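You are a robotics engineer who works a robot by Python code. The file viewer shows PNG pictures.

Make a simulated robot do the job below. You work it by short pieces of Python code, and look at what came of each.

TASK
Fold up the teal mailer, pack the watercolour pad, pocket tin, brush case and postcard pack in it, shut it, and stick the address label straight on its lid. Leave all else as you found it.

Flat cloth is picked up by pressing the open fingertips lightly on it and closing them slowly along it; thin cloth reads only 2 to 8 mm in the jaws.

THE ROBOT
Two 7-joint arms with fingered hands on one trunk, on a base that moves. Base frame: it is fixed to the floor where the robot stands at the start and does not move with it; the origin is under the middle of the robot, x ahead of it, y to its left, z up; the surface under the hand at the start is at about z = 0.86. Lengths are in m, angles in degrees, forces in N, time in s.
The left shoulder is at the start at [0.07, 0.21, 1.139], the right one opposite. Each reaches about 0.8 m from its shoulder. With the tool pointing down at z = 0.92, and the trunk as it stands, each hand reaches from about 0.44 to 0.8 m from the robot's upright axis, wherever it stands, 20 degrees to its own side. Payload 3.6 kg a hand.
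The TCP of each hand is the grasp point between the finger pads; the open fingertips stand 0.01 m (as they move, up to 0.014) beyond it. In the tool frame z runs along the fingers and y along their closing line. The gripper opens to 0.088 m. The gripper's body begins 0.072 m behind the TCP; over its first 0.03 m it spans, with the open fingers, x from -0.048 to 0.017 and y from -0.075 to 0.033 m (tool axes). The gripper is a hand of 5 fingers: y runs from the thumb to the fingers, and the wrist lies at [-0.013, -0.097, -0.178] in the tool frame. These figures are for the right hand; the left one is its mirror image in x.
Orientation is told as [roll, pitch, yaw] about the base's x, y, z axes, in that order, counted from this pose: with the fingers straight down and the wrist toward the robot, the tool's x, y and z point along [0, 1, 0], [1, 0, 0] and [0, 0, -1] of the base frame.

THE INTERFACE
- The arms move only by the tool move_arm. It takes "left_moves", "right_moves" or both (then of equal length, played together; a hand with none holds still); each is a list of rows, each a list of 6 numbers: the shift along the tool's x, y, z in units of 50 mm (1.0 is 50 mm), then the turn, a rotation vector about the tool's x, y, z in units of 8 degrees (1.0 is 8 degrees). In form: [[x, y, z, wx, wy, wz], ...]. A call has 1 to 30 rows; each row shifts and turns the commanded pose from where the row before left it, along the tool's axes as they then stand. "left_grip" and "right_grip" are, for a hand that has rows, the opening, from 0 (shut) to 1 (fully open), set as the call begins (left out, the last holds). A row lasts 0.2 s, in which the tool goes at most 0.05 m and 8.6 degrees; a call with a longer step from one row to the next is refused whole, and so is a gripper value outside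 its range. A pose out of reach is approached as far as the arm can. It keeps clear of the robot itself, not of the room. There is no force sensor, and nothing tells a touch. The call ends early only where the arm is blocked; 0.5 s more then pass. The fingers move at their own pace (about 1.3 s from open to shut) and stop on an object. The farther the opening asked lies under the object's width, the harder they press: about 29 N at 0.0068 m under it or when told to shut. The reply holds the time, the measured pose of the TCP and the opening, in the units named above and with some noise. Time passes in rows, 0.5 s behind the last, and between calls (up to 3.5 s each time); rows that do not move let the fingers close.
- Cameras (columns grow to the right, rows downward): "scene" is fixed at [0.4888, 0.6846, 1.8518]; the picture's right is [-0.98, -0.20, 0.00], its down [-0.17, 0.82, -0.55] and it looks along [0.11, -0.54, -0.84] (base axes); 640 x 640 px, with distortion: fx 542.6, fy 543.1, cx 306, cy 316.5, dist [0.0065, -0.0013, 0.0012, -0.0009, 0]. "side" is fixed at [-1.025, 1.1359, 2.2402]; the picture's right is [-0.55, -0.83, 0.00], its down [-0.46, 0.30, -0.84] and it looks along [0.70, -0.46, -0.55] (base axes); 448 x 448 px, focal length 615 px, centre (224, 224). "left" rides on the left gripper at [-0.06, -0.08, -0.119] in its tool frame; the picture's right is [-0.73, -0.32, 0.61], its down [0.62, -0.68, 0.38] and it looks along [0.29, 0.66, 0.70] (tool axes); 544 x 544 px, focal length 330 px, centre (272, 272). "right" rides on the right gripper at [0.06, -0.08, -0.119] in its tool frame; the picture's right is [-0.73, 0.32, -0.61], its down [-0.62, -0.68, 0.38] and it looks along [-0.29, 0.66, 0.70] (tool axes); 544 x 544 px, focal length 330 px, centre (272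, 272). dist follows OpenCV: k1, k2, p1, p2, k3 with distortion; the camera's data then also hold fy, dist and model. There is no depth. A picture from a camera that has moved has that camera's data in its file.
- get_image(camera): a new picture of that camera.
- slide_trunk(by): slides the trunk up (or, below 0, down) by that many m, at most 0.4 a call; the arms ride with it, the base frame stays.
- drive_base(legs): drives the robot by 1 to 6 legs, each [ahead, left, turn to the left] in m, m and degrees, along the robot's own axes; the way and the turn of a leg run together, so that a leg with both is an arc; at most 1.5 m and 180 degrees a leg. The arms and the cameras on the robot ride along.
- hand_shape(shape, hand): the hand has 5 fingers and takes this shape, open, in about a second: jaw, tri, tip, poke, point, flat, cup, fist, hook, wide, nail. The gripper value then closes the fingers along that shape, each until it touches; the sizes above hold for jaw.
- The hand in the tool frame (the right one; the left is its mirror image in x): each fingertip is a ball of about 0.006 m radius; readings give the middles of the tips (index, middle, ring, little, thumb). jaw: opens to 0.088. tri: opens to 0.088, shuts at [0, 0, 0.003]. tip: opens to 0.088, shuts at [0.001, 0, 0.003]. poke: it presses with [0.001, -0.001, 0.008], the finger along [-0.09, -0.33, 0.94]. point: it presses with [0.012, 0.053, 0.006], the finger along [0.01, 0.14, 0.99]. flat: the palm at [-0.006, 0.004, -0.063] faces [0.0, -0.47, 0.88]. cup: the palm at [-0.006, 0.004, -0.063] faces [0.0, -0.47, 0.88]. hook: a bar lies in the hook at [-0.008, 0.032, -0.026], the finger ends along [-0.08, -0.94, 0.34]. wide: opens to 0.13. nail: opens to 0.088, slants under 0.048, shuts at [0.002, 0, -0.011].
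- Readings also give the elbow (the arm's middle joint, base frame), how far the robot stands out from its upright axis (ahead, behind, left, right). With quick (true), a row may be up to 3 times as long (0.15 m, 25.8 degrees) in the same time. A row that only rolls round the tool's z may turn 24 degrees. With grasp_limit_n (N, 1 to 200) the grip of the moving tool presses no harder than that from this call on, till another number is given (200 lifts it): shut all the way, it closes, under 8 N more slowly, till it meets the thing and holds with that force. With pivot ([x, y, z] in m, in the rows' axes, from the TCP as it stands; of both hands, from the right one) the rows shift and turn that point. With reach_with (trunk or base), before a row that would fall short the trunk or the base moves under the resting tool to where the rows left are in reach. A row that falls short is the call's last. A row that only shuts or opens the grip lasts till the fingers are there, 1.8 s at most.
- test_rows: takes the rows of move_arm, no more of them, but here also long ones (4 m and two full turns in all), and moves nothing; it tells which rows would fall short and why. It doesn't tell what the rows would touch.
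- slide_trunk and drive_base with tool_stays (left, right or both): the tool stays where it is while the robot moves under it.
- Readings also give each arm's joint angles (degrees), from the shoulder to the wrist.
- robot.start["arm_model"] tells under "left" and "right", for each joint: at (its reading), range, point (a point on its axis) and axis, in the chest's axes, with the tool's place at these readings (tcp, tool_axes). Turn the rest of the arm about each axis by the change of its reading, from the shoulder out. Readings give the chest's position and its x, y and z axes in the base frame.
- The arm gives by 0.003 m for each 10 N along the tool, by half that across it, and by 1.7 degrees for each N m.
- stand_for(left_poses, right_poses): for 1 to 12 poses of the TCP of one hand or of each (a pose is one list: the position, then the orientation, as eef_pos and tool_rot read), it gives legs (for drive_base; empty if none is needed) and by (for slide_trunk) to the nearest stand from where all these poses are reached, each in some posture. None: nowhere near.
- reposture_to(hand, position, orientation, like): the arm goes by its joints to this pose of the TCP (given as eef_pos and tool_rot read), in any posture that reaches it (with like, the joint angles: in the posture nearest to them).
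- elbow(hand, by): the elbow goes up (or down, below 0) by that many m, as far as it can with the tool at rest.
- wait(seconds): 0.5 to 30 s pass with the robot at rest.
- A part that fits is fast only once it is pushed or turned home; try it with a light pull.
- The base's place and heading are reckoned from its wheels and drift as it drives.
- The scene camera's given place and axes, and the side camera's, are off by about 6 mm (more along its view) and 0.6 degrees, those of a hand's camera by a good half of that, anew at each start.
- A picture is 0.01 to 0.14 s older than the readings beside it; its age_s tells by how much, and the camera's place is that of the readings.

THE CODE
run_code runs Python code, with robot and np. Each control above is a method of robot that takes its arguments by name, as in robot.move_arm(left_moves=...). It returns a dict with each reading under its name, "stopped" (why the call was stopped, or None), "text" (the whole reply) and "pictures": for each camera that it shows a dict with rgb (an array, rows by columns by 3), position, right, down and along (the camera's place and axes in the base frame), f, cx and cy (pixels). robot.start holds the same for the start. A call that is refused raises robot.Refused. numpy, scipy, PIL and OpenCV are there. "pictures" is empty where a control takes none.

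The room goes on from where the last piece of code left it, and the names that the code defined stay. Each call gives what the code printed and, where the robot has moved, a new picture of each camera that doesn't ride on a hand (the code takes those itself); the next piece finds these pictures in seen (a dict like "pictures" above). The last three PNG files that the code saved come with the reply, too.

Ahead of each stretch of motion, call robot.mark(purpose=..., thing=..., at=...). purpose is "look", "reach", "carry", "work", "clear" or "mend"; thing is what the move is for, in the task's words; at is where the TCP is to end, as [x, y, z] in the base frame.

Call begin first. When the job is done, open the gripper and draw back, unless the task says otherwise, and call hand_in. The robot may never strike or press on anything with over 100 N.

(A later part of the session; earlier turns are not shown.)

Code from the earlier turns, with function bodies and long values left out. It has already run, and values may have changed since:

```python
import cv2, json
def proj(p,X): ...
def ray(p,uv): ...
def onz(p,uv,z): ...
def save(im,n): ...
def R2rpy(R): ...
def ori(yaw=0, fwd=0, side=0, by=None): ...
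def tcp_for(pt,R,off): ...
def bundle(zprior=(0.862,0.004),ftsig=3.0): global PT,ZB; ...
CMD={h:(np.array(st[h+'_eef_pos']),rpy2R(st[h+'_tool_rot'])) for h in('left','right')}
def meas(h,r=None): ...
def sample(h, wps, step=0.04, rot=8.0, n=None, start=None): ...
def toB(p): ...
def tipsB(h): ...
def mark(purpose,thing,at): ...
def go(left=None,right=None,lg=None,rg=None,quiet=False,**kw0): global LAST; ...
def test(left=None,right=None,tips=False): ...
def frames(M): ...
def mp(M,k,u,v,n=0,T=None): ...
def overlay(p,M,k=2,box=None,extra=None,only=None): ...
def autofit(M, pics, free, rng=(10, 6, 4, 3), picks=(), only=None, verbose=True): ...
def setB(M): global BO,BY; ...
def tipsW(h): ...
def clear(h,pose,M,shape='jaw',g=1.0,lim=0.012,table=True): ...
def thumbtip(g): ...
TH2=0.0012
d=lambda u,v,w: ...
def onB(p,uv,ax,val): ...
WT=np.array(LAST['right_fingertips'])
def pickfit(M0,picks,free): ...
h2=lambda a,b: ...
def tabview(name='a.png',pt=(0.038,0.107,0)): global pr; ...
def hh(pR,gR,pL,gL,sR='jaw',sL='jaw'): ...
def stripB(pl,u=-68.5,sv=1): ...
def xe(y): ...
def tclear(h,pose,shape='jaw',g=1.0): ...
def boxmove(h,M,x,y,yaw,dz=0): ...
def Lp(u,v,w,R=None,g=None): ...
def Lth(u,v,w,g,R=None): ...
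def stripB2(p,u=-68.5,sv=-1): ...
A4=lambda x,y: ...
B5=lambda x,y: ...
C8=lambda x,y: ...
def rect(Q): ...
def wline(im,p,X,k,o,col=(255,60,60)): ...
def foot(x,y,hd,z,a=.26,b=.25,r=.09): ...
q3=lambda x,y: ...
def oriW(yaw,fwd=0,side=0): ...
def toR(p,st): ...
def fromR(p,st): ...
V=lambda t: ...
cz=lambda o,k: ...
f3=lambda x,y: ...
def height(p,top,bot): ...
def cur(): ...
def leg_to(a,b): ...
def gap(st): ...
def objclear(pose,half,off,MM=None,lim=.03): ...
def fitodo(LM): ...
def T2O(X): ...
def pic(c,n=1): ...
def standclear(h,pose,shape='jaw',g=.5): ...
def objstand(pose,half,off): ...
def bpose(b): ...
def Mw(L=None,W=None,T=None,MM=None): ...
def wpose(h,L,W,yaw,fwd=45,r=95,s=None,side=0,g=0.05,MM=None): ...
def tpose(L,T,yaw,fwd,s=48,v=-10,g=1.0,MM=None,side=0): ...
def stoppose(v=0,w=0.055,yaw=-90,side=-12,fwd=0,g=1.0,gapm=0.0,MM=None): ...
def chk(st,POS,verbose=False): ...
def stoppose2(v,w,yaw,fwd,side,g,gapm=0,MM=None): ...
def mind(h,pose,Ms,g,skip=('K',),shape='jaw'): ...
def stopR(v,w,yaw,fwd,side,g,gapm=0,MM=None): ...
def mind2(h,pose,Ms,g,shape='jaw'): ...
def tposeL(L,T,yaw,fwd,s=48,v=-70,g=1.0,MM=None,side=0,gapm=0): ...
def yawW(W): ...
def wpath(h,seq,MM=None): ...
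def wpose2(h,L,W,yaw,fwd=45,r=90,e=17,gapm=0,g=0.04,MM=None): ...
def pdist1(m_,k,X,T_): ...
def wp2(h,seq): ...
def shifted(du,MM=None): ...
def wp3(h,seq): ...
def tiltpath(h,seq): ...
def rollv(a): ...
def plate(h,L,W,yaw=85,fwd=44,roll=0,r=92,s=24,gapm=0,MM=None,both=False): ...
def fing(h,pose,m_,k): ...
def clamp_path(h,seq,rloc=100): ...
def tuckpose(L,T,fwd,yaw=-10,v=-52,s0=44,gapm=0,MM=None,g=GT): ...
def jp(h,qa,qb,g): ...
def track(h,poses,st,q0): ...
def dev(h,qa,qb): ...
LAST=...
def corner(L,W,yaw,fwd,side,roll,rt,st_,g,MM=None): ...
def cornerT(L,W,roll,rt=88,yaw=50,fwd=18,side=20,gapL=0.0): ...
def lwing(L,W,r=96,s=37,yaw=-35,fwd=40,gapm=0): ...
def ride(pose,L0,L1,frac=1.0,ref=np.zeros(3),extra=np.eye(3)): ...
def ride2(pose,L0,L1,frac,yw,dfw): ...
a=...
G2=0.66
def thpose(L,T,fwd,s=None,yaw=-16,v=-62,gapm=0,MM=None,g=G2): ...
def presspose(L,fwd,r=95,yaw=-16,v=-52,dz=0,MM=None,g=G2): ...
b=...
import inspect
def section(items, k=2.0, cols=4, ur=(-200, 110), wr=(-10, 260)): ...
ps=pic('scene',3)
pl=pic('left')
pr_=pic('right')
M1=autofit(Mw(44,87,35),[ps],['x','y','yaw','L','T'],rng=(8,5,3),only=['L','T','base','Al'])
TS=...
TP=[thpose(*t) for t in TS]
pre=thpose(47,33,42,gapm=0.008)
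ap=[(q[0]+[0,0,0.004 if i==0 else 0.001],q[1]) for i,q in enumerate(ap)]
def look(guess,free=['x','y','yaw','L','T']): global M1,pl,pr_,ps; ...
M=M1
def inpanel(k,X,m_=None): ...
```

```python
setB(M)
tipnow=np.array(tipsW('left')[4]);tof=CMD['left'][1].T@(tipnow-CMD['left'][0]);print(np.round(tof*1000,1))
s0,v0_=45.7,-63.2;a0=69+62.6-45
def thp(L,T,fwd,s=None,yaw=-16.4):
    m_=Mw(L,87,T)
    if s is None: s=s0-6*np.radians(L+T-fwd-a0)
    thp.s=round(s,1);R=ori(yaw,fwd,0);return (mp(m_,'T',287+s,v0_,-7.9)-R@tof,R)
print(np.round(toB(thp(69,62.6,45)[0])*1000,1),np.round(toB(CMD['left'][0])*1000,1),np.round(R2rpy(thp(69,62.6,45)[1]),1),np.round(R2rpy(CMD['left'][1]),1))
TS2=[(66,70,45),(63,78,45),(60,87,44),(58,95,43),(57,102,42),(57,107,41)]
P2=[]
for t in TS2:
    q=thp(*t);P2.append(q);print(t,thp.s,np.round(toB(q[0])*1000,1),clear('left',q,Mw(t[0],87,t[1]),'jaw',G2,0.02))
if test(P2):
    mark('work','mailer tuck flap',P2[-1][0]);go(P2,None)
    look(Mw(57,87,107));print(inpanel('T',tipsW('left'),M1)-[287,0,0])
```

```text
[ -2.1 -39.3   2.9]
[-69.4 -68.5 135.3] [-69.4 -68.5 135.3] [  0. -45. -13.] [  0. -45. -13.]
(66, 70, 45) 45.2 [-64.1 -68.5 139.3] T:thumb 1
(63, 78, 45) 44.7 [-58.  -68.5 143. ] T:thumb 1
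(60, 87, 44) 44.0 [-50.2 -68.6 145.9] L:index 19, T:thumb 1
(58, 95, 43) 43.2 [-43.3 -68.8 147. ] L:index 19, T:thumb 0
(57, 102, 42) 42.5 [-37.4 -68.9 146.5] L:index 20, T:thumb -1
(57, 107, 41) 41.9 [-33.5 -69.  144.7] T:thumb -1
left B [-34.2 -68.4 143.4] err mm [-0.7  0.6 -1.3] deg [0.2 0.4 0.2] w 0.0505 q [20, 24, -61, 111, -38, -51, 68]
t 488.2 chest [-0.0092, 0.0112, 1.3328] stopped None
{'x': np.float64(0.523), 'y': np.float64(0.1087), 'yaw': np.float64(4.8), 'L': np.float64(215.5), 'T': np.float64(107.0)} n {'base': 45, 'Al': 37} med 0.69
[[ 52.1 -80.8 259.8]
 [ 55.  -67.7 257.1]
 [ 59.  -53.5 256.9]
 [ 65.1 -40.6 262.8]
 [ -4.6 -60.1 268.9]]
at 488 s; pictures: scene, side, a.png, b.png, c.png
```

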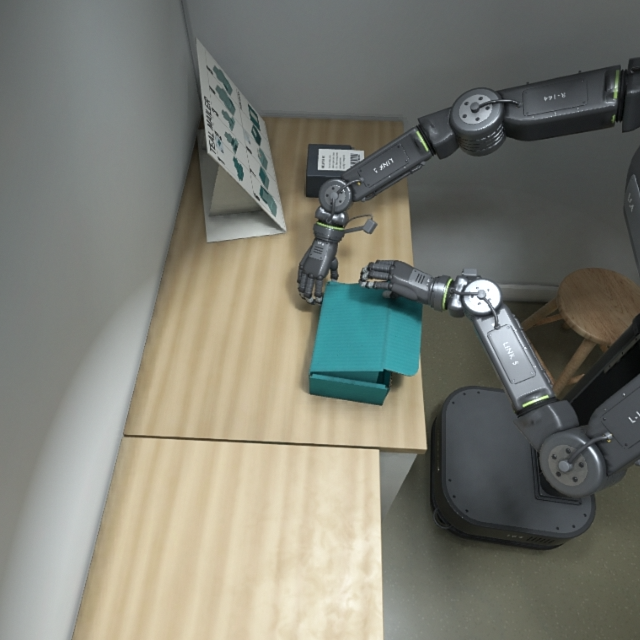

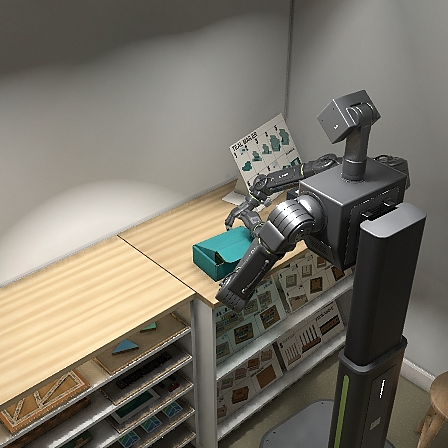

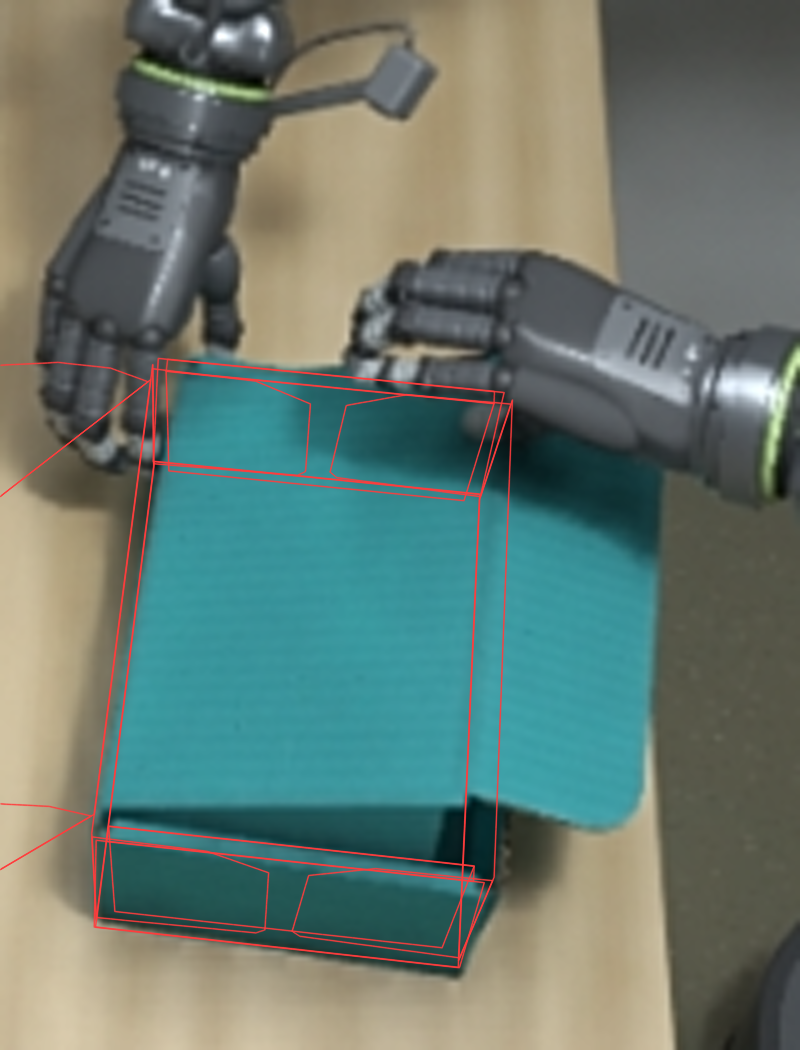

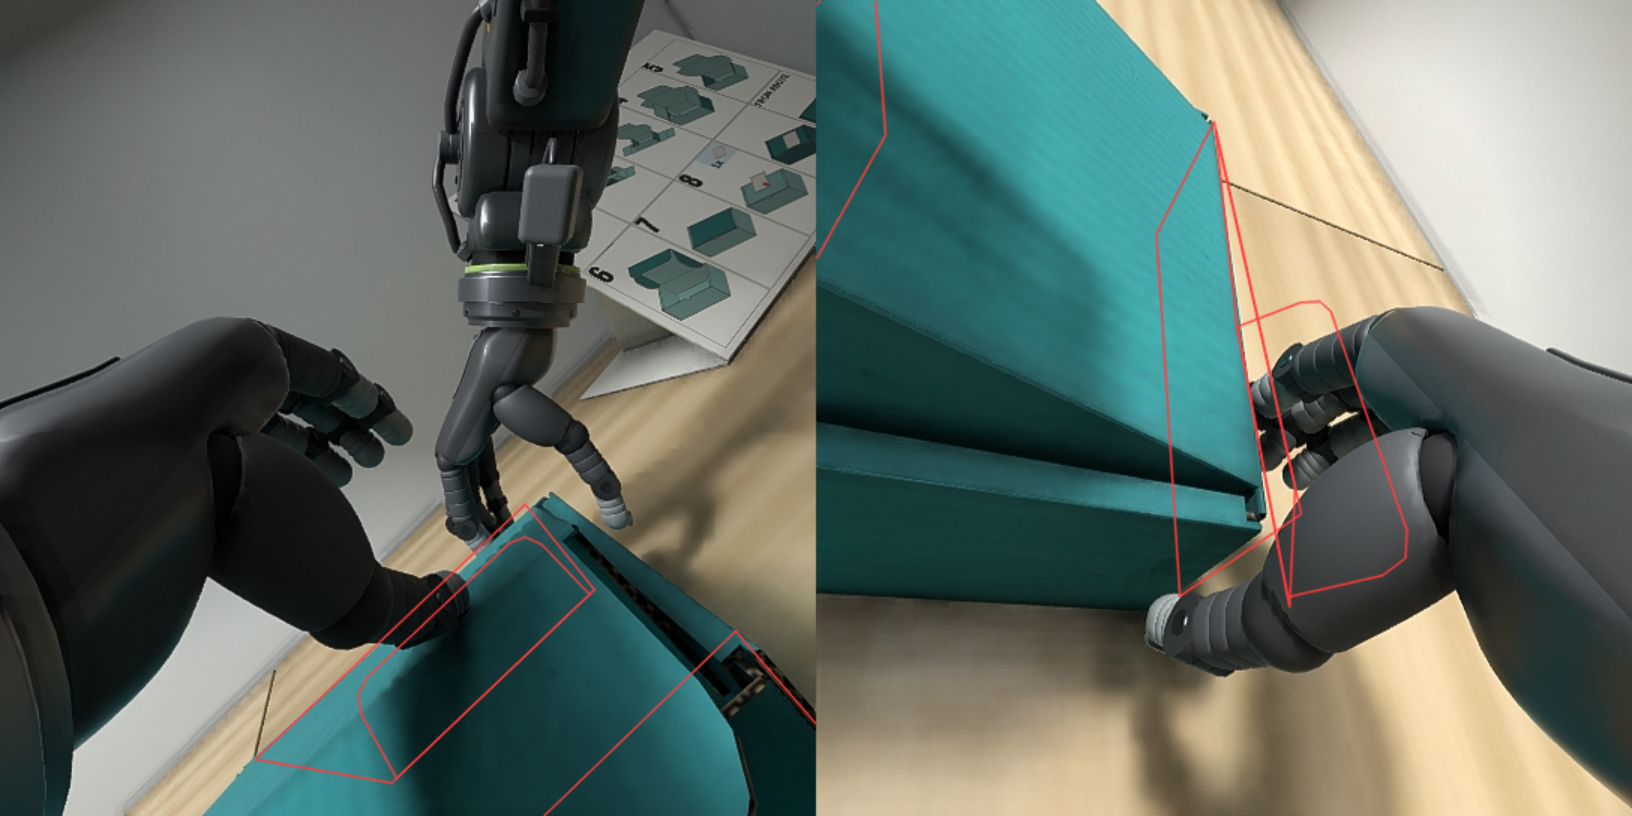

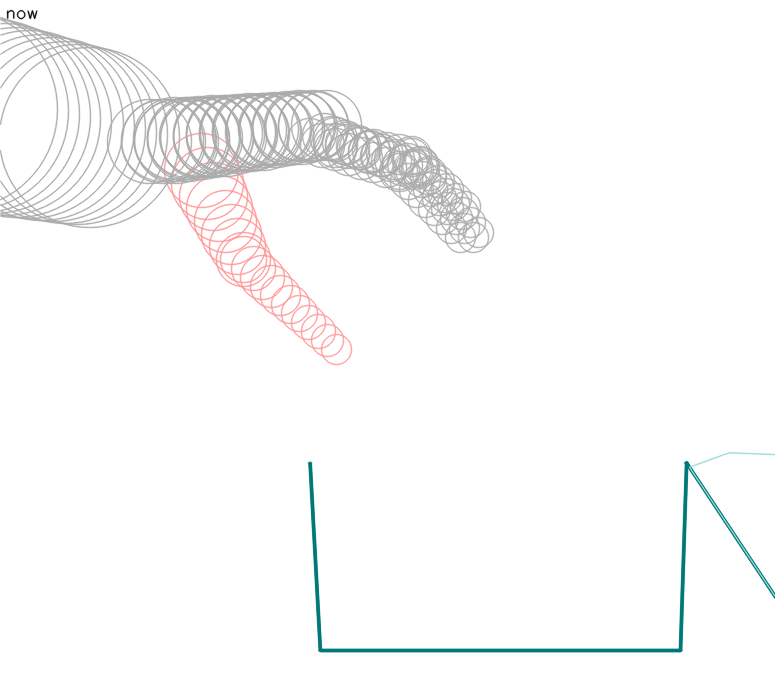

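```python
look(Mw(76,87,35));M=M1
print(np.round(np.array(LAST['left_fingertips'])*1000,1))
print(inpanel('T',tipsW('left'))-[287,0,0]);print(np.round(tipsB('right')*1000,1),TH2)
from scipy.optimize import brentq
def Twall(L,F=None,MM=None):
    def f(T):
        m_=Mw(L,87,T,MM)
        if F: m_['F']=F
        R,t=frames(m_)['T'];return ((mp(m_,'F',-147,-60,-TH2*1000)-t)@R)[2]-TH2
    T=brentq(f,10,130);m_=Mw(L,87,T,MM)
    if F: m_['F']=F
    return T,inpanel('T',mp(m_,'F',-147,-60,-TH2*1000),m_)[0]-287
for L in (88,86,84,82,80,78,75,72,69,66,64): print(L,np.round(Twall(L),1),np.round(Twall(L,90),1))
```

```text
{'x': np.float64(0.5172), 'y': np.float64(0.108), 'yaw': np.float64(2.1), 'L': np.float64(74.9), 'T': np.float64(28.9)} n {'base': 20, 'L': 29, 'T': 18, 'Al': 39} med 0.24
[[ -4.9  33.7   3.5]
 [  8.8  33.9   3. ]
 [ 23.2  34.4  -0.4]
 [ 35.3  36.5  -9.8]
 [  1.8 -27.    1.6]]
[[-62.  -81.1 -35.7]
 [-65.4 -67.8 -35.6]
 [-67.9 -53.4 -38. ]
 [-68.4 -40.6 -46.6]
 [-11.1 -62.4  -7.6]]
[[  76.2  -71.    51.1]
 [  90.2  -75.    49.8]
 [ 102.7  -80.6   49.1]
 [ 116.6  -86.3   56.8]
 [  54.4 -129.8   45.4]] 0.0012
88 [38.  15.5] [48.2 12.4]
86 [51.5 19.2] [61.3 16.6]
84 [60.8 23.4] [69.5 21.2]
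82 [67.6 27.9] [75.1 25.9]
80 [72.7 32.6] [79.3 30.7]
78 [76.8 37.3] [82.6 35.6]
75 [81.7 44.6] [86.6 42.9]
72 [85.7 51.9] [89.9 50.2]
69 [89.  59.2] [92.7 57.6]
66 [92.  66.5] [95.2 64.9]
64 [93.8 71.4] [96.8 69.7]
at 488 s; pictures: a.png, b.png, c.png
```

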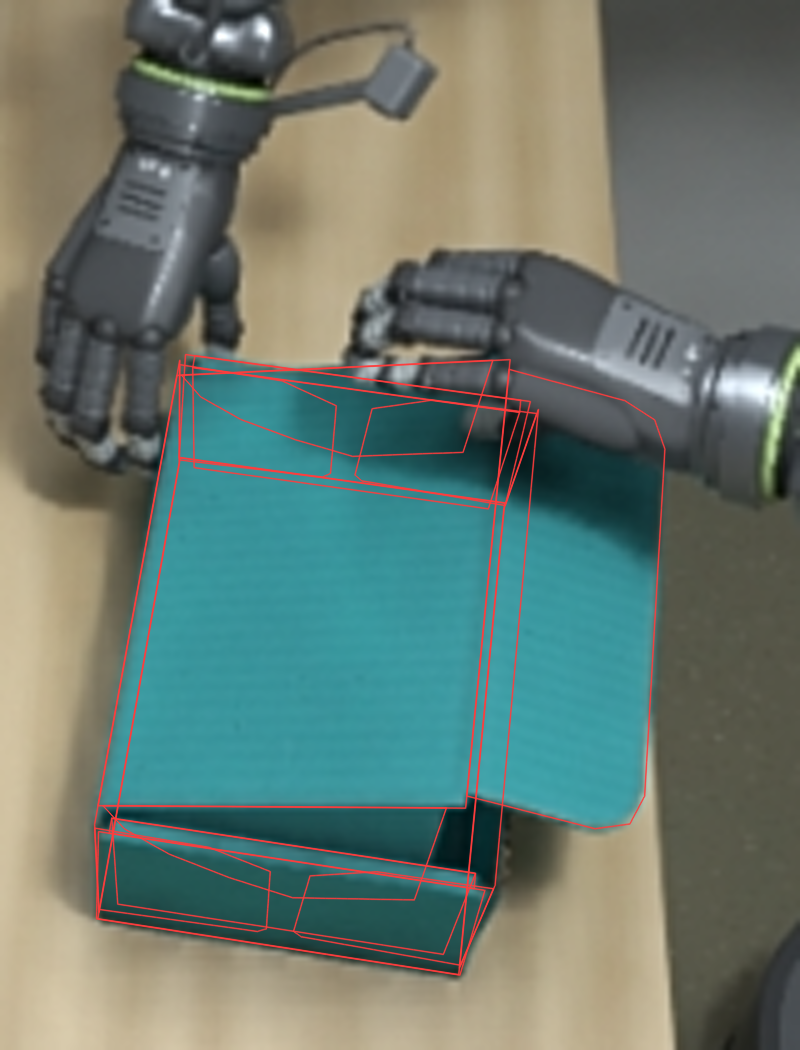

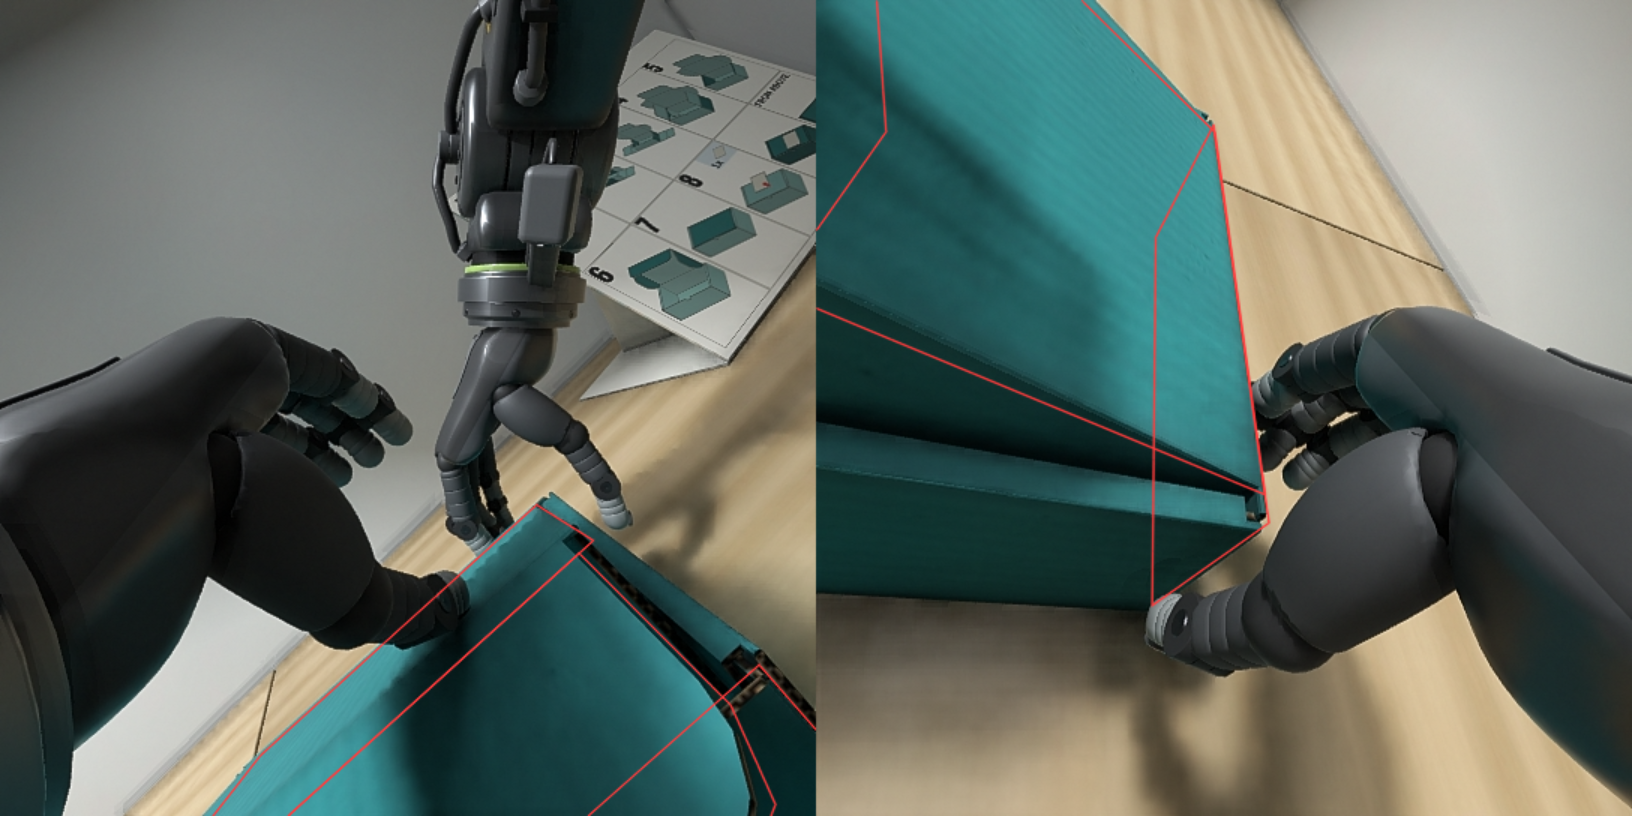

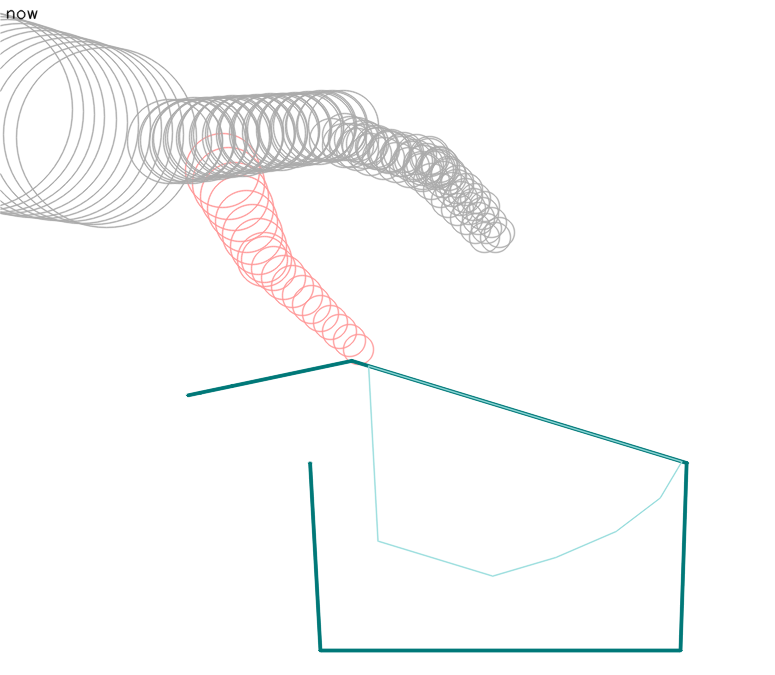

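```python
M['yaw']=2.8;setB(M)
G3=0.9;GW3=0.6
def thq(L,T,fwd,s,n=-7.4,v=-62,yaw=-16,off=None,MM=None):
    m_=Mw(L,87,T,MM);R=ori(yaw,fwd,0);return (mp(m_,'T',287+s,v,n)-R@(thumbtip(G3) if off is None else off),R)
pre=thq(50,32,42,61,n=-7.4-12)
c=CMD['left']
w1=(c[0]+d(-0.004,0,0.045),ori(-16,42,0));w2=(c[0]*0.45+pre[0]*0.55,pre[1]);w2[0][2]=pre[0][2]-0.003
path=sample('left',[w1,w2,pre],step=0.022)
for q in path: print(np.round(toB(q[0])*1000,1),np.round(toB(q[0]+q[1]@thumbtip(G3))*1000,1),clear('left',q,Mw(50,87,32),'jaw',G3,0.02))
if test(path):
    mark('mend','mailer tuck flap',pre[0]);go(path,None,lg=GW3)
    look(Mw(50,87,32));print(inpanel('T',tipsW('left'),M1)-[287,0,0]);print(np.round(np.array(LAST['left_fingertips'])*1000,1))
```

```text
[-33.5 -69.3 163.2] [-65.7 -60.2 132.1] T:thenar -8
[-35.2 -69.3 181.7] [-67.2 -60.2 150.3] T:thumb -9
[-38.3 -69.6 199.9] [-70.2 -60.5 168.5] T:thumb -7
[-42.6 -70.1 218. ] [-74.4 -61.  186.5] T:thumb 4
[-54.6 -71.1 228.6] [-86.5 -62.  197.2] T:thumb 12
left B [-54.9 -71.5 227.3] err mm [-0.3 -0.4 -1.3] deg [ 0.4  0.2 -0.1] w 0.0795 q [24, 26, -60, 125, -29, -63, 59]
t 490.0 chest [-0.0116, 0.011, 1.3345] stopped None
{'x': np.float64(0.5168), 'y': np.float64(0.1081), 'yaw': np.float64(1.8), 'L': np.float64(52.0), 'T': np.float64(32.2)} n {'base': 20, 'L': 43, 'T': 28, 'Al': 39} med 0.25
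[[  -1.3  -87.3  -91.9]
 [  -4.3  -73.5  -92.8]
 [  -5.9  -59.4  -95.5]
 [   2.5  -43.7 -102.4]
 [  54.9  -65.9  -24.3]]
[[ -5.3  45.5   3.8]
 [  8.9  45.3   3.1]
 [ 23.   45.5   0.1]
 [ 36.2  42.4 -13.3]
 [ -1.9 -44.9   3. ]]
at 490 s; pictures: scene, side, a.png, b.png, c.png
```

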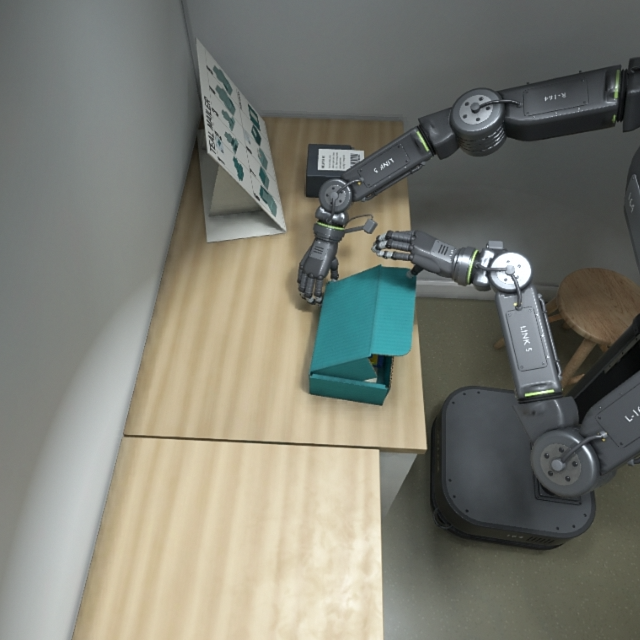

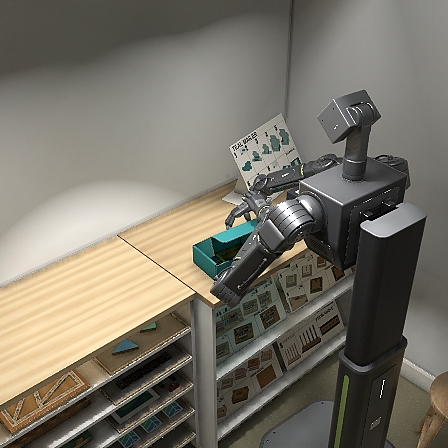

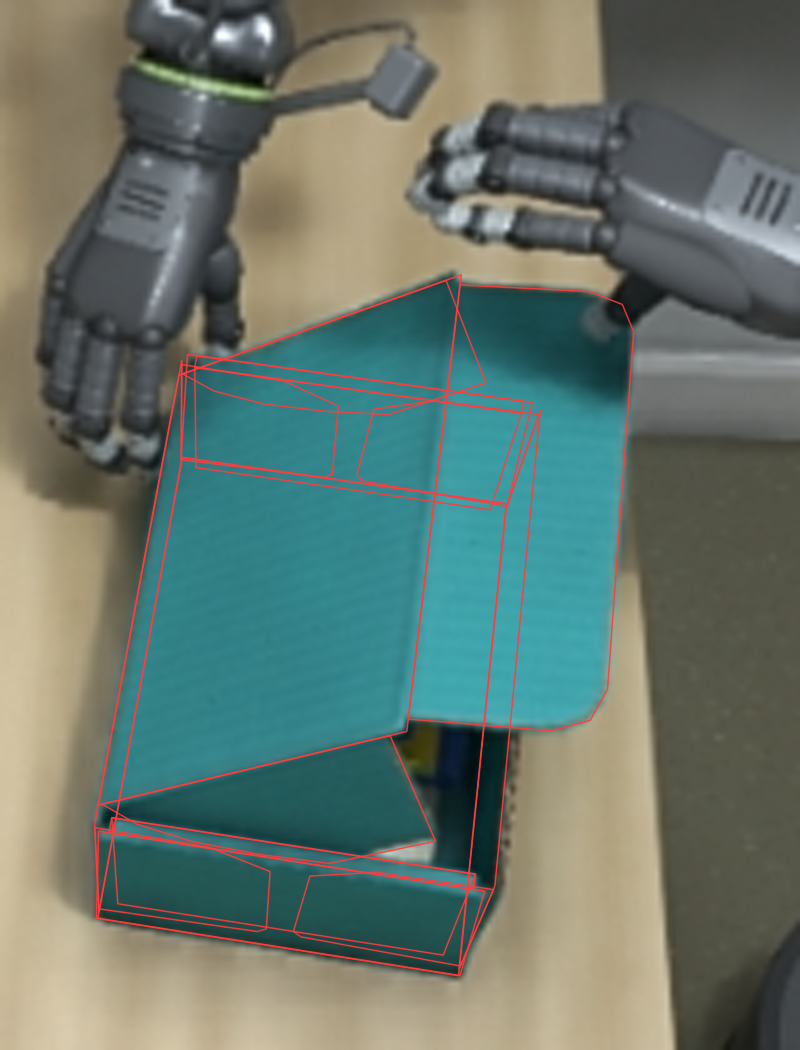

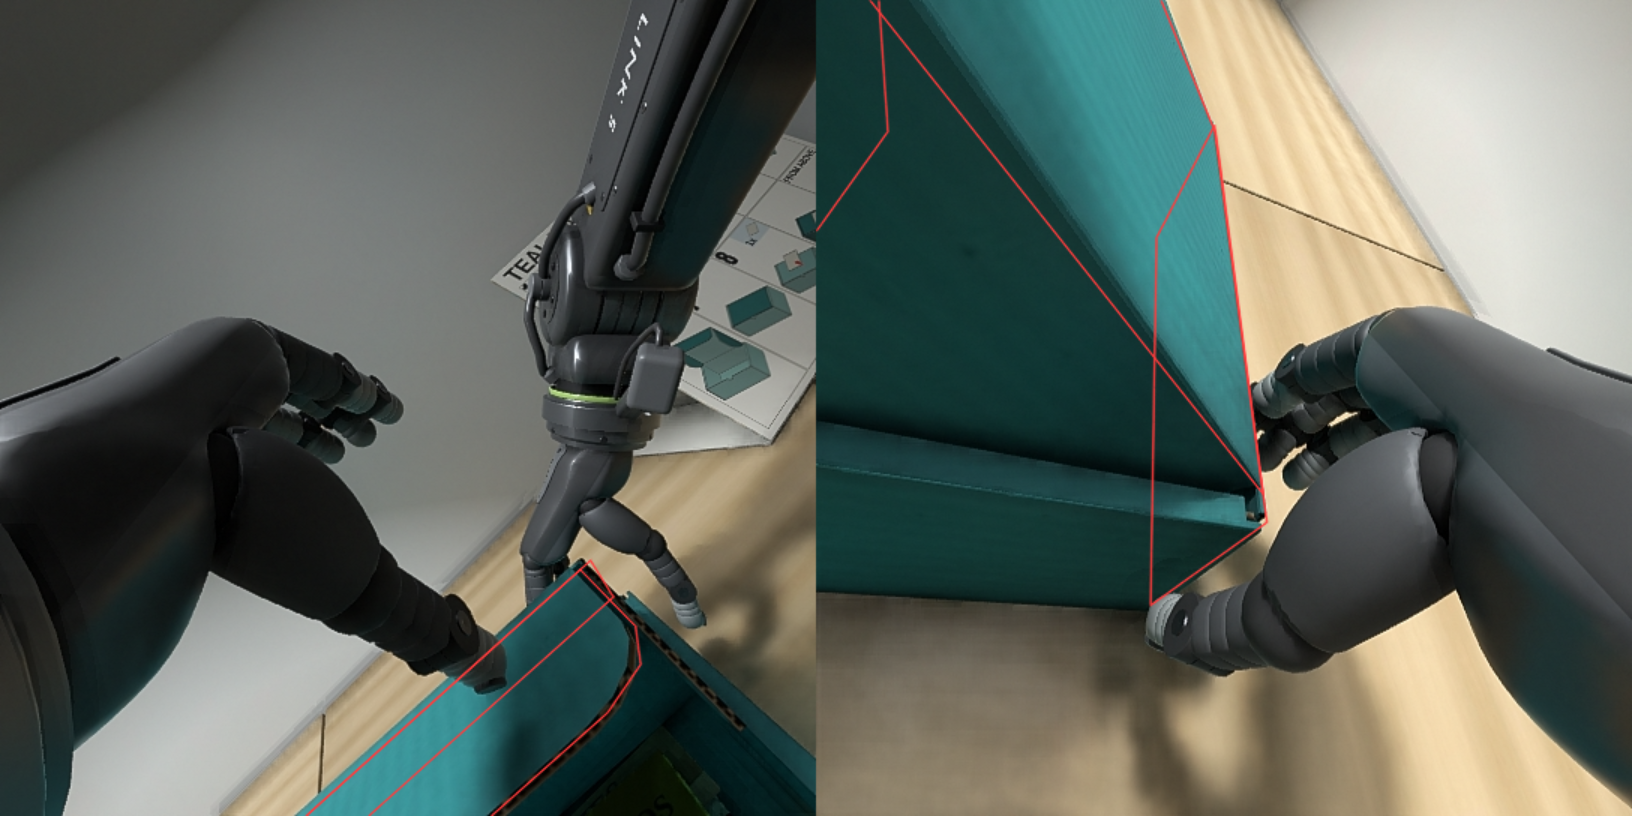

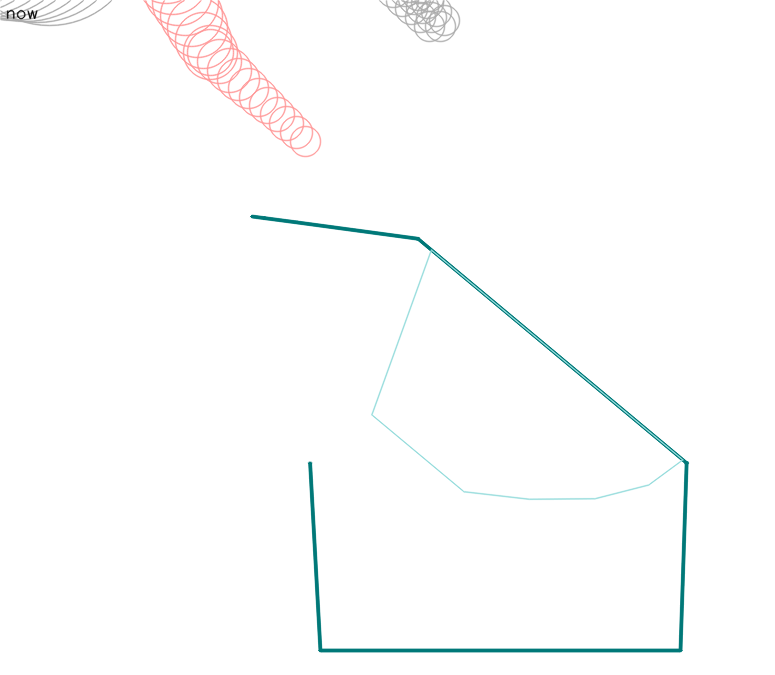

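```python
M=M1;setB(M)
pl=pic('left',4)
im=pl['rgb'].astype(float)/255;im=np.clip(im*3.0,0,1)**0.7
save(cv2.resize((im[330:544,260:544]*255).astype(np.uint8),None,fx=4,fy=4,interpolation=cv2.INTER_CUBIC),'a.png')
pd_=pic('side',6);im=pd_['rgb'][205:290,180:275].astype(float)/255;im=np.clip(im*1.8,0,1)**0.7
save(cv2.resize((im*255).astype(np.uint8),None,fx=10,fy=10,interpolation=cv2.INTER_CUBIC),'b.png')
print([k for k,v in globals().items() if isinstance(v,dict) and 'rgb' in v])
```

```text
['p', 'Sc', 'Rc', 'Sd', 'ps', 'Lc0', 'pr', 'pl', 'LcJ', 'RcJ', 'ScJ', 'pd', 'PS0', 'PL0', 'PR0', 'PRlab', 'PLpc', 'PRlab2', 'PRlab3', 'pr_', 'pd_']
at 490 s; pictures: a.png, b.png
```

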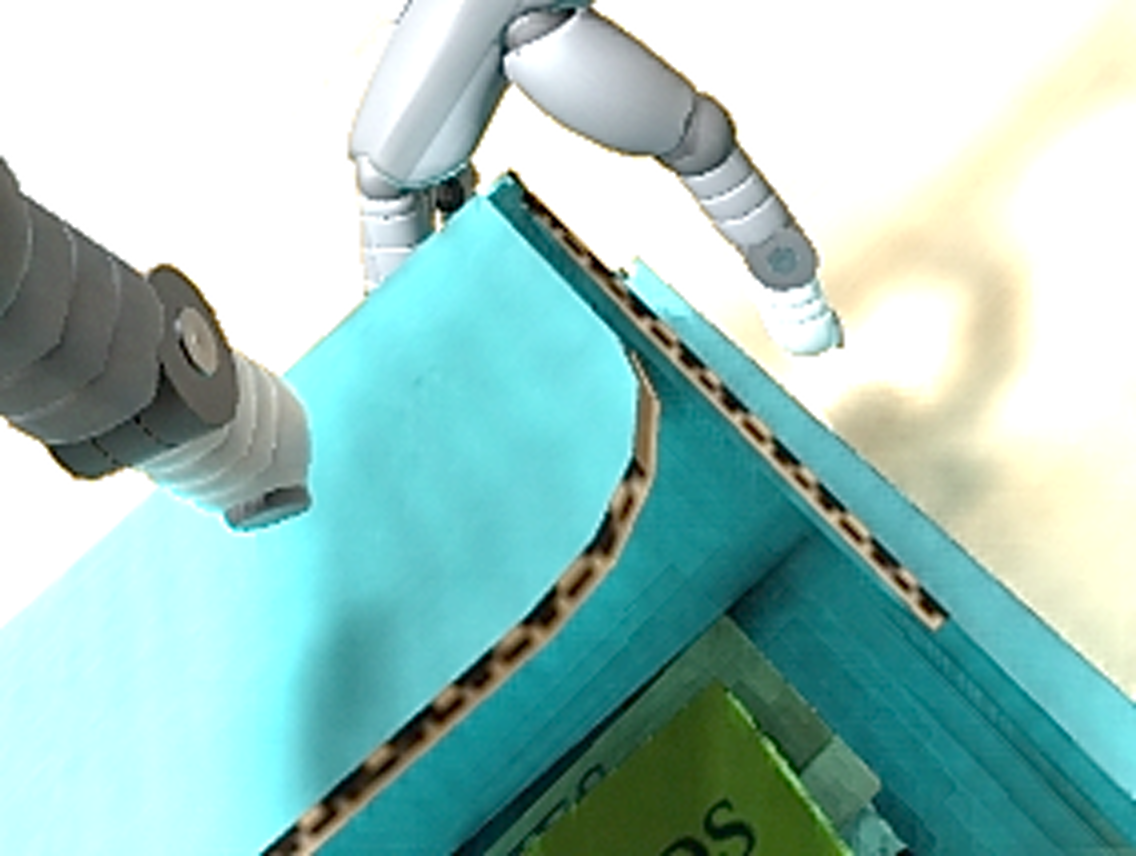

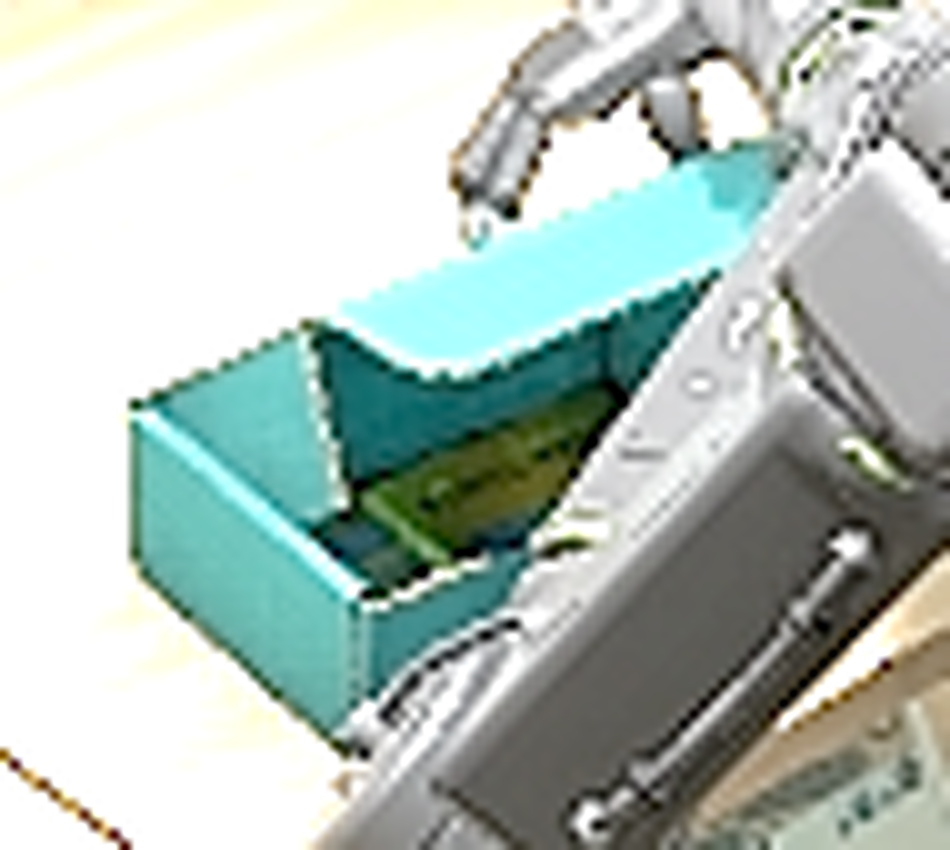

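```python
f=cz((260,330),4)
for nm,uv in [('pad BR',(725,618)),('pad R',(900,825)),('post BR',(722,683)),('post R',(845,845))]:
    print(nm,[np.round(toB(onz(pl,f(*uv),ZB+w/1000))*1000).astype(int).tolist() for w in (0,6,12,18,30,40,50)])
im=(np.clip(pl['rgb'].astype(float)/255*3.0,0,1)**0.7*255).astype(np.uint8)
q=dict(pl);q['rgb']=im
save(overlay(q,M,4,(260,330,544,544),only=['base','K','Cr','Wr','Br']),'a.png')
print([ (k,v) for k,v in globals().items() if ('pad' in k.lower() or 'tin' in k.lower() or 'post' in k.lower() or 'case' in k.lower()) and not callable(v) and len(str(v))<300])
```

```text
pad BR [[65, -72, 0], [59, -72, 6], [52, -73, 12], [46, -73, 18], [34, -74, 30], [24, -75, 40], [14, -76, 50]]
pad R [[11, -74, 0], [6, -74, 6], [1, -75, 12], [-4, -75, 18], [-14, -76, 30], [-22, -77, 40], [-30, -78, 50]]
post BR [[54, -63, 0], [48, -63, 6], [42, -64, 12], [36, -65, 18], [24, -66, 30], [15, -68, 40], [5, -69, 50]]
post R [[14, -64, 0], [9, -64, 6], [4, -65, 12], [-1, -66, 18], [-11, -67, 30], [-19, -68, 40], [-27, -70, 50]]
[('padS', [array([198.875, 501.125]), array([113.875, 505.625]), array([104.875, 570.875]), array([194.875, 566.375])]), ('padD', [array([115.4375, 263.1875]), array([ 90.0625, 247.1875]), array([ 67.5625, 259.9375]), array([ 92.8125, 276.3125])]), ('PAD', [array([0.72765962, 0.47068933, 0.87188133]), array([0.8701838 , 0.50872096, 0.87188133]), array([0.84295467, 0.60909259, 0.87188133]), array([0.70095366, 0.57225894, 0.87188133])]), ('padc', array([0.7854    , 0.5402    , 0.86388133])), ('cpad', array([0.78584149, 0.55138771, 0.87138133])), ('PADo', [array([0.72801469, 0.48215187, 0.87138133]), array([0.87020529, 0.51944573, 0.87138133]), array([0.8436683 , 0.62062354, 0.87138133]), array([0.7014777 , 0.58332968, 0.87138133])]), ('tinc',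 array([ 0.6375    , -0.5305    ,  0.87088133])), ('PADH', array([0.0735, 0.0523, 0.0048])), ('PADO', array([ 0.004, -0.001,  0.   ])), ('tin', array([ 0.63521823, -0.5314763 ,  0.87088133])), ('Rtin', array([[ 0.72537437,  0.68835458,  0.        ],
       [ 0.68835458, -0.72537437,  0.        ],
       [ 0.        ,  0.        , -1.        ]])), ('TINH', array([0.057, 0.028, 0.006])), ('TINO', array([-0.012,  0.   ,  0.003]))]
at 490 s; pictures: a.png
```

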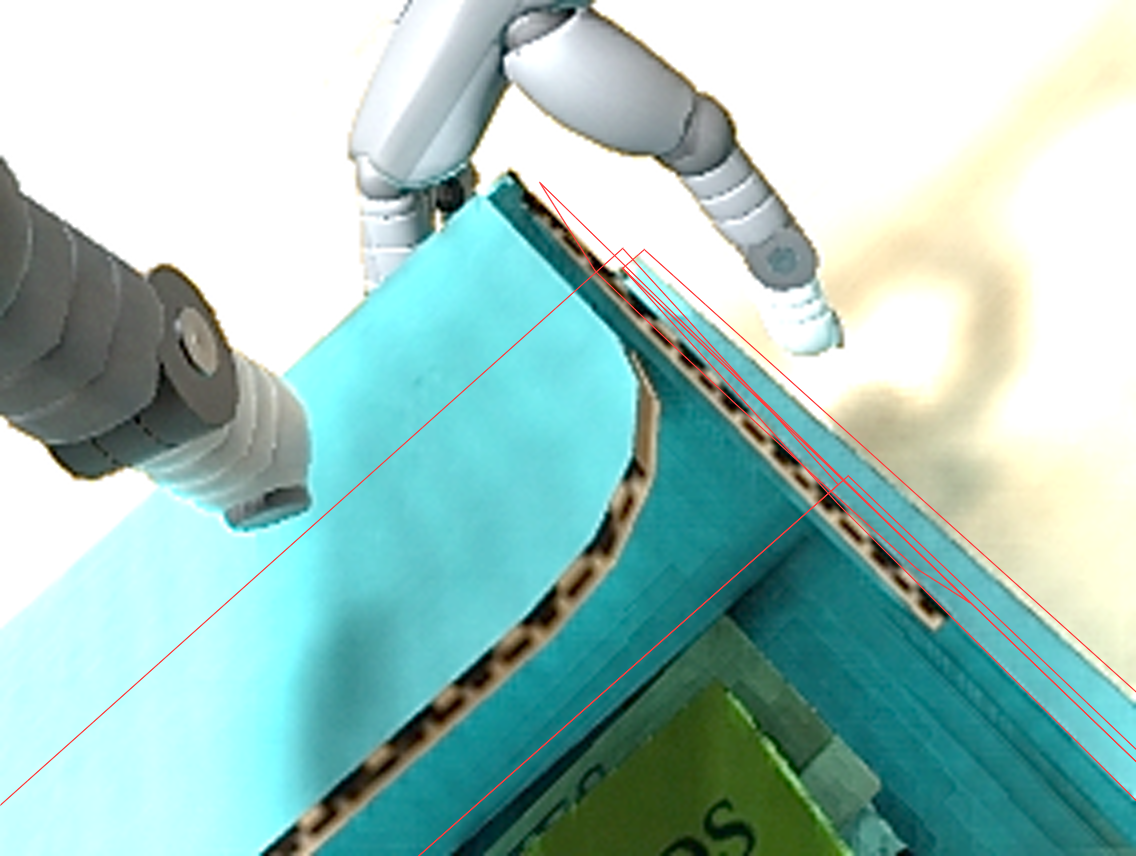

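```python
pm,Rm=meas('left')
def toolplane(p,uv,x,h='left'):
    pm,Rm=meas(h);o=Rm.T@(np.array(p['position'])-pm);r=Rm.T@ray(p,np.array(uv,float));t=(x-o[0])/r[0];return np.round((o+t*r)*1000,1)
for x in (-0.011,-0.009,-0.007): print(x,toolplane(pl,f(195,345),x),toolplane(pl,(303,413),x))
for x in (-0.002,): print('nail',toolplane(pl,f(268,508),x),toolplane(pl,f(228,522),x),toolplane(pl,f(305,495),x))
print((proj(pl,np.array(tipsW('left')[4]))-[260,330])*4)
im=(np.clip(pl['rgb'].astype(float)/255*2.0,0,1)**0.7*255).astype(np.uint8)
a=cv2.resize(im[370:480,250:360],None,fx=7,fy=7,interpolation=cv2.INTER_CUBIC)
b=cv2.resize(im[330:440,380:490],None,fx=7,fy=7,interpolation=cv2.INTER_CUBIC)
save(np.hstack([a,b]),'a.png')
print(np.round(WT*1000))
```

```text
Traceback (most recent call last):
  File "code310", line 4, in <module>
    for x in (-0.011,-0.009,-0.007): print(x,toolplane(pl,f(195,345),x),toolplane(pl,(303,413),x))
                                             ~~~~~~~~~^^^^^^^^^^^^^^^^^
  File "code310", line 3, in toolplane
    pm,Rm=meas(h);o=Rm.T@(np.array(p['position'])-pm);r=Rm.T@ray(p,np.array(uv,float));t=(x-o[0])/r[0];return np.round((o+t*r)*1000,1)
                                                        ~~~~^~~~~~~~~~~~~~~~~~~~~~~~~~
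ValueError: matmul: Input operand 1 has a mismatch in its core dimension 0, with gufunc signature (n?,k),(k,m?)->(n?,m?) (size 1 is different from 3)
at 490 s; pictures: none, as the robot has not moved
```

```python
def toolplane(p,uv,x,h='left'):
    pm,Rm=meas(h);o=Rm.T@(np.array(p['position'])-pm);r=Rm.T@np.ravel(ray(p,np.array(uv,float)));t=(x-o[0])/r[0];return np.round((o+t*r)*1000,1)
for x in (-0.011,-0.009,-0.007): print(x,toolplane(pl,f(195,345),x),toolplane(pl,(303,413),x))
for x in (-0.002,): print('nail',toolplane(pl,f(268,508),x),toolplane(pl,f(228,522),x),toolplane(pl,f(305,495),x))
print((proj(pl,np.array(tipsW('left')[4]))-[260,330])*4)
im=(np.clip(pl['rgb'].astype(float)/255*2.0,0,1)**0.7*255).astype(np.uint8)
a=cv2.resize(im[370:480,250:360],None,fx=7,fy=7,interpolation=cv2.INTER_CUBIC)
b=cv2.resize(im[330:440,380:490],None,fx=7,fy=7,interpolation=cv2.INTER_CUBIC)
save(np.hstack([a,b]),'a.png')
print(np.round(WT*1000))
```

```text
-0.011 [-11.  -45.8 -22.9] [-11.  -45.1 -25.6]
-0.009 [ -9.  -44.5 -19. ] [ -9.  -43.7 -21.8]
-0.007 [ -7.  -43.1 -15.1] [ -7.  -42.3 -18. ]
nail [ -2.  -54.6  -4.5] [ -2.  -55.6 -12.3] [ -2.  -53.5   3.5]
[259.06797457 401.43691698]
[[  4.  70. -12.]
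 [ -9.  71. -11.]
 [-23.  71. -15.]
 [-38.  65. -31.]
 [  0. -71. -13.]]
at 490 s; pictures: a.png
```

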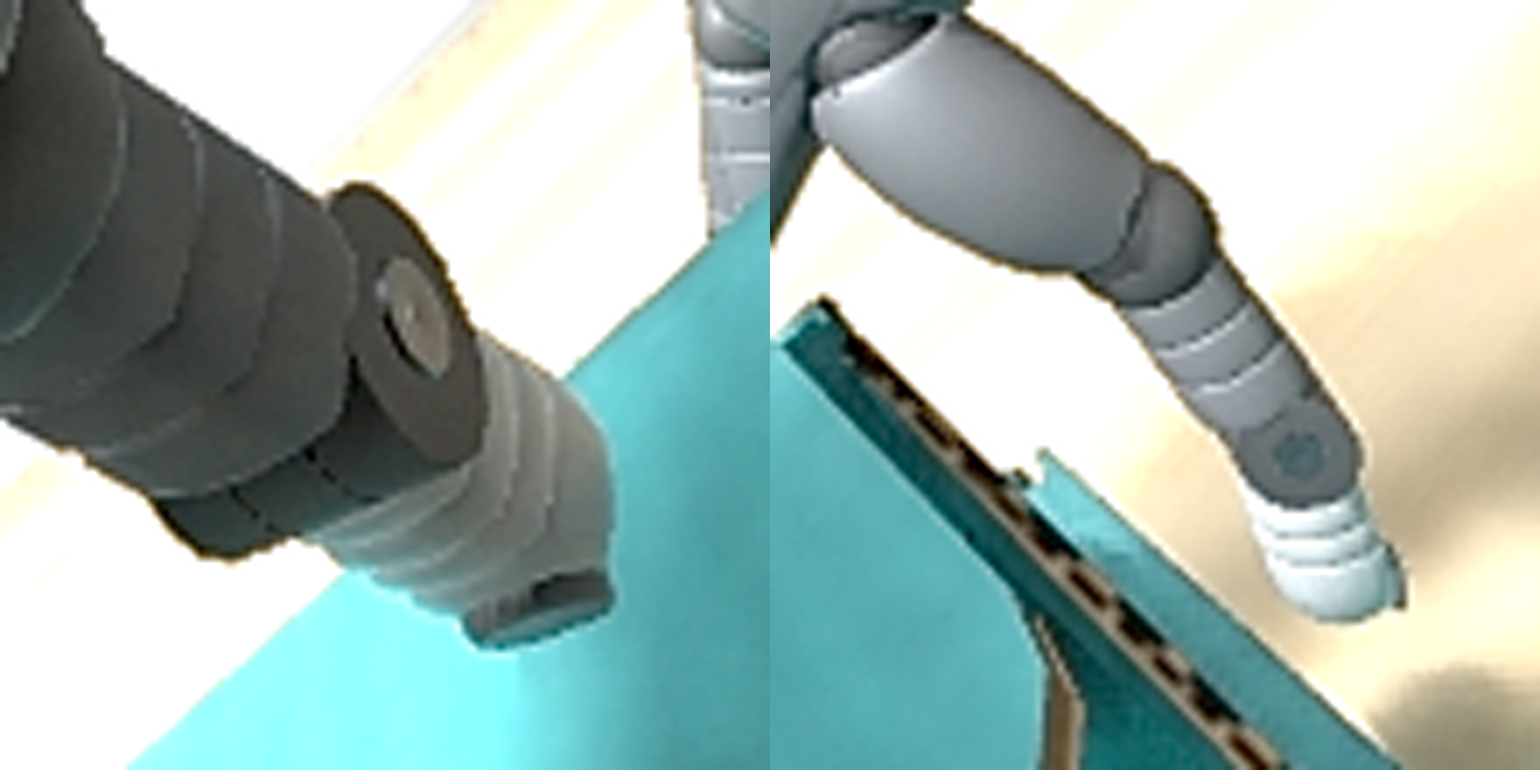

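```python
print(np.round(tipsB('right')*1000,1), inpanel('K',tipsW('right'))[0])
OFF=np.array([-0.0019,-0.0449,0.003])
def roll_s(L,T,fwd,s0=61,a0=52+32-32): return s0-6*np.radians(L+T-fwd-a0)
S1=[(52,32,34),(58,36,32),(65,41,32),(72,47,32),(78,54,33),(82,62,35),(82,70,37),(80,76,39),(77,82,40)]
Q1=[]
for L,T,fw in S1:
    q=thq(L,T,fw,roll_s(L,T,fw),off=OFF,v=-64);Q1.append(q)
    print((L,T,fw),round(roll_s(L,T,fw),1),np.round(toB(q[0])*1000,1),np.round(toB(q[0]+q[1]@OFF)*1000,1),clear('left',q,Mw(L,87,T),'jaw',G3,0.02))
its=[('%s'%(ts,),Mw(ts[0],87,ts[1]),[('left',q,G3)]) for ts,q in zip(S1,Q1)]
save(section(its,1.3,3),'a.png')
p0=thq(52,32,37,61,n=-13,off=OFF,v=-64)
print(test([p0]+Q1))
```

```text
[[  79.5  -69.4   50.7]
 [  92.8  -72.8   50.2]
 [ 105.5  -78.1   49.5]
 [ 119.5  -83.3   57.2]
 [  58.6 -128.6   45.8]] [123.9 -69.4  -5.8]
(52, 32, 34) 61.2 [-57.8 -72.  207.2] [-92.5 -64.  179.6] T:thumb 1
(58, 36, 32) 60.0 [-66.3 -72.2 183.7] [-101.9  -64.   157.4] T:thumb 1
(65, 41, 32) 58.7 [-73.5 -72.2 156.6] [-109.1  -64.   130.3] T:thumb 1
(72, 47, 32) 57.3 [-76.  -72.2 128.5] [-111.6  -64.   102.2] T:thumb 1
(78, 54, 33) 56.1 [-73.9 -72.1 104.2] [-109.1  -64.    77.3] L:index 17, T:thumb 2
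(82, 62, 35) 55.0 [-68.8 -71.8  87.5] [-103.1  -64.    59.3] L:index 11, T:thumb 1, Wr:index 17
(82, 70, 37) 54.4 [-63.7 -71.6  84.1] [-97.  -64.   54.7] F:thumb 16, L:index 10, T:thumb 1, Wr:index 16
(80, 76, 39) 54.2 [-60.6 -71.3  88. ] [-92.8 -64.   57.4] F:thumb 11, L:index 11, T:thumb 1, Wr:index 18
(77, 82, 40) 54.0 [-56.9 -71.1  94.4] [-88.6 -64.   63.2] F:thumb 7, L:index 13, T:thumb 1, Wr:index 19
True
at 490 s; pictures: scene, side, a.png
```

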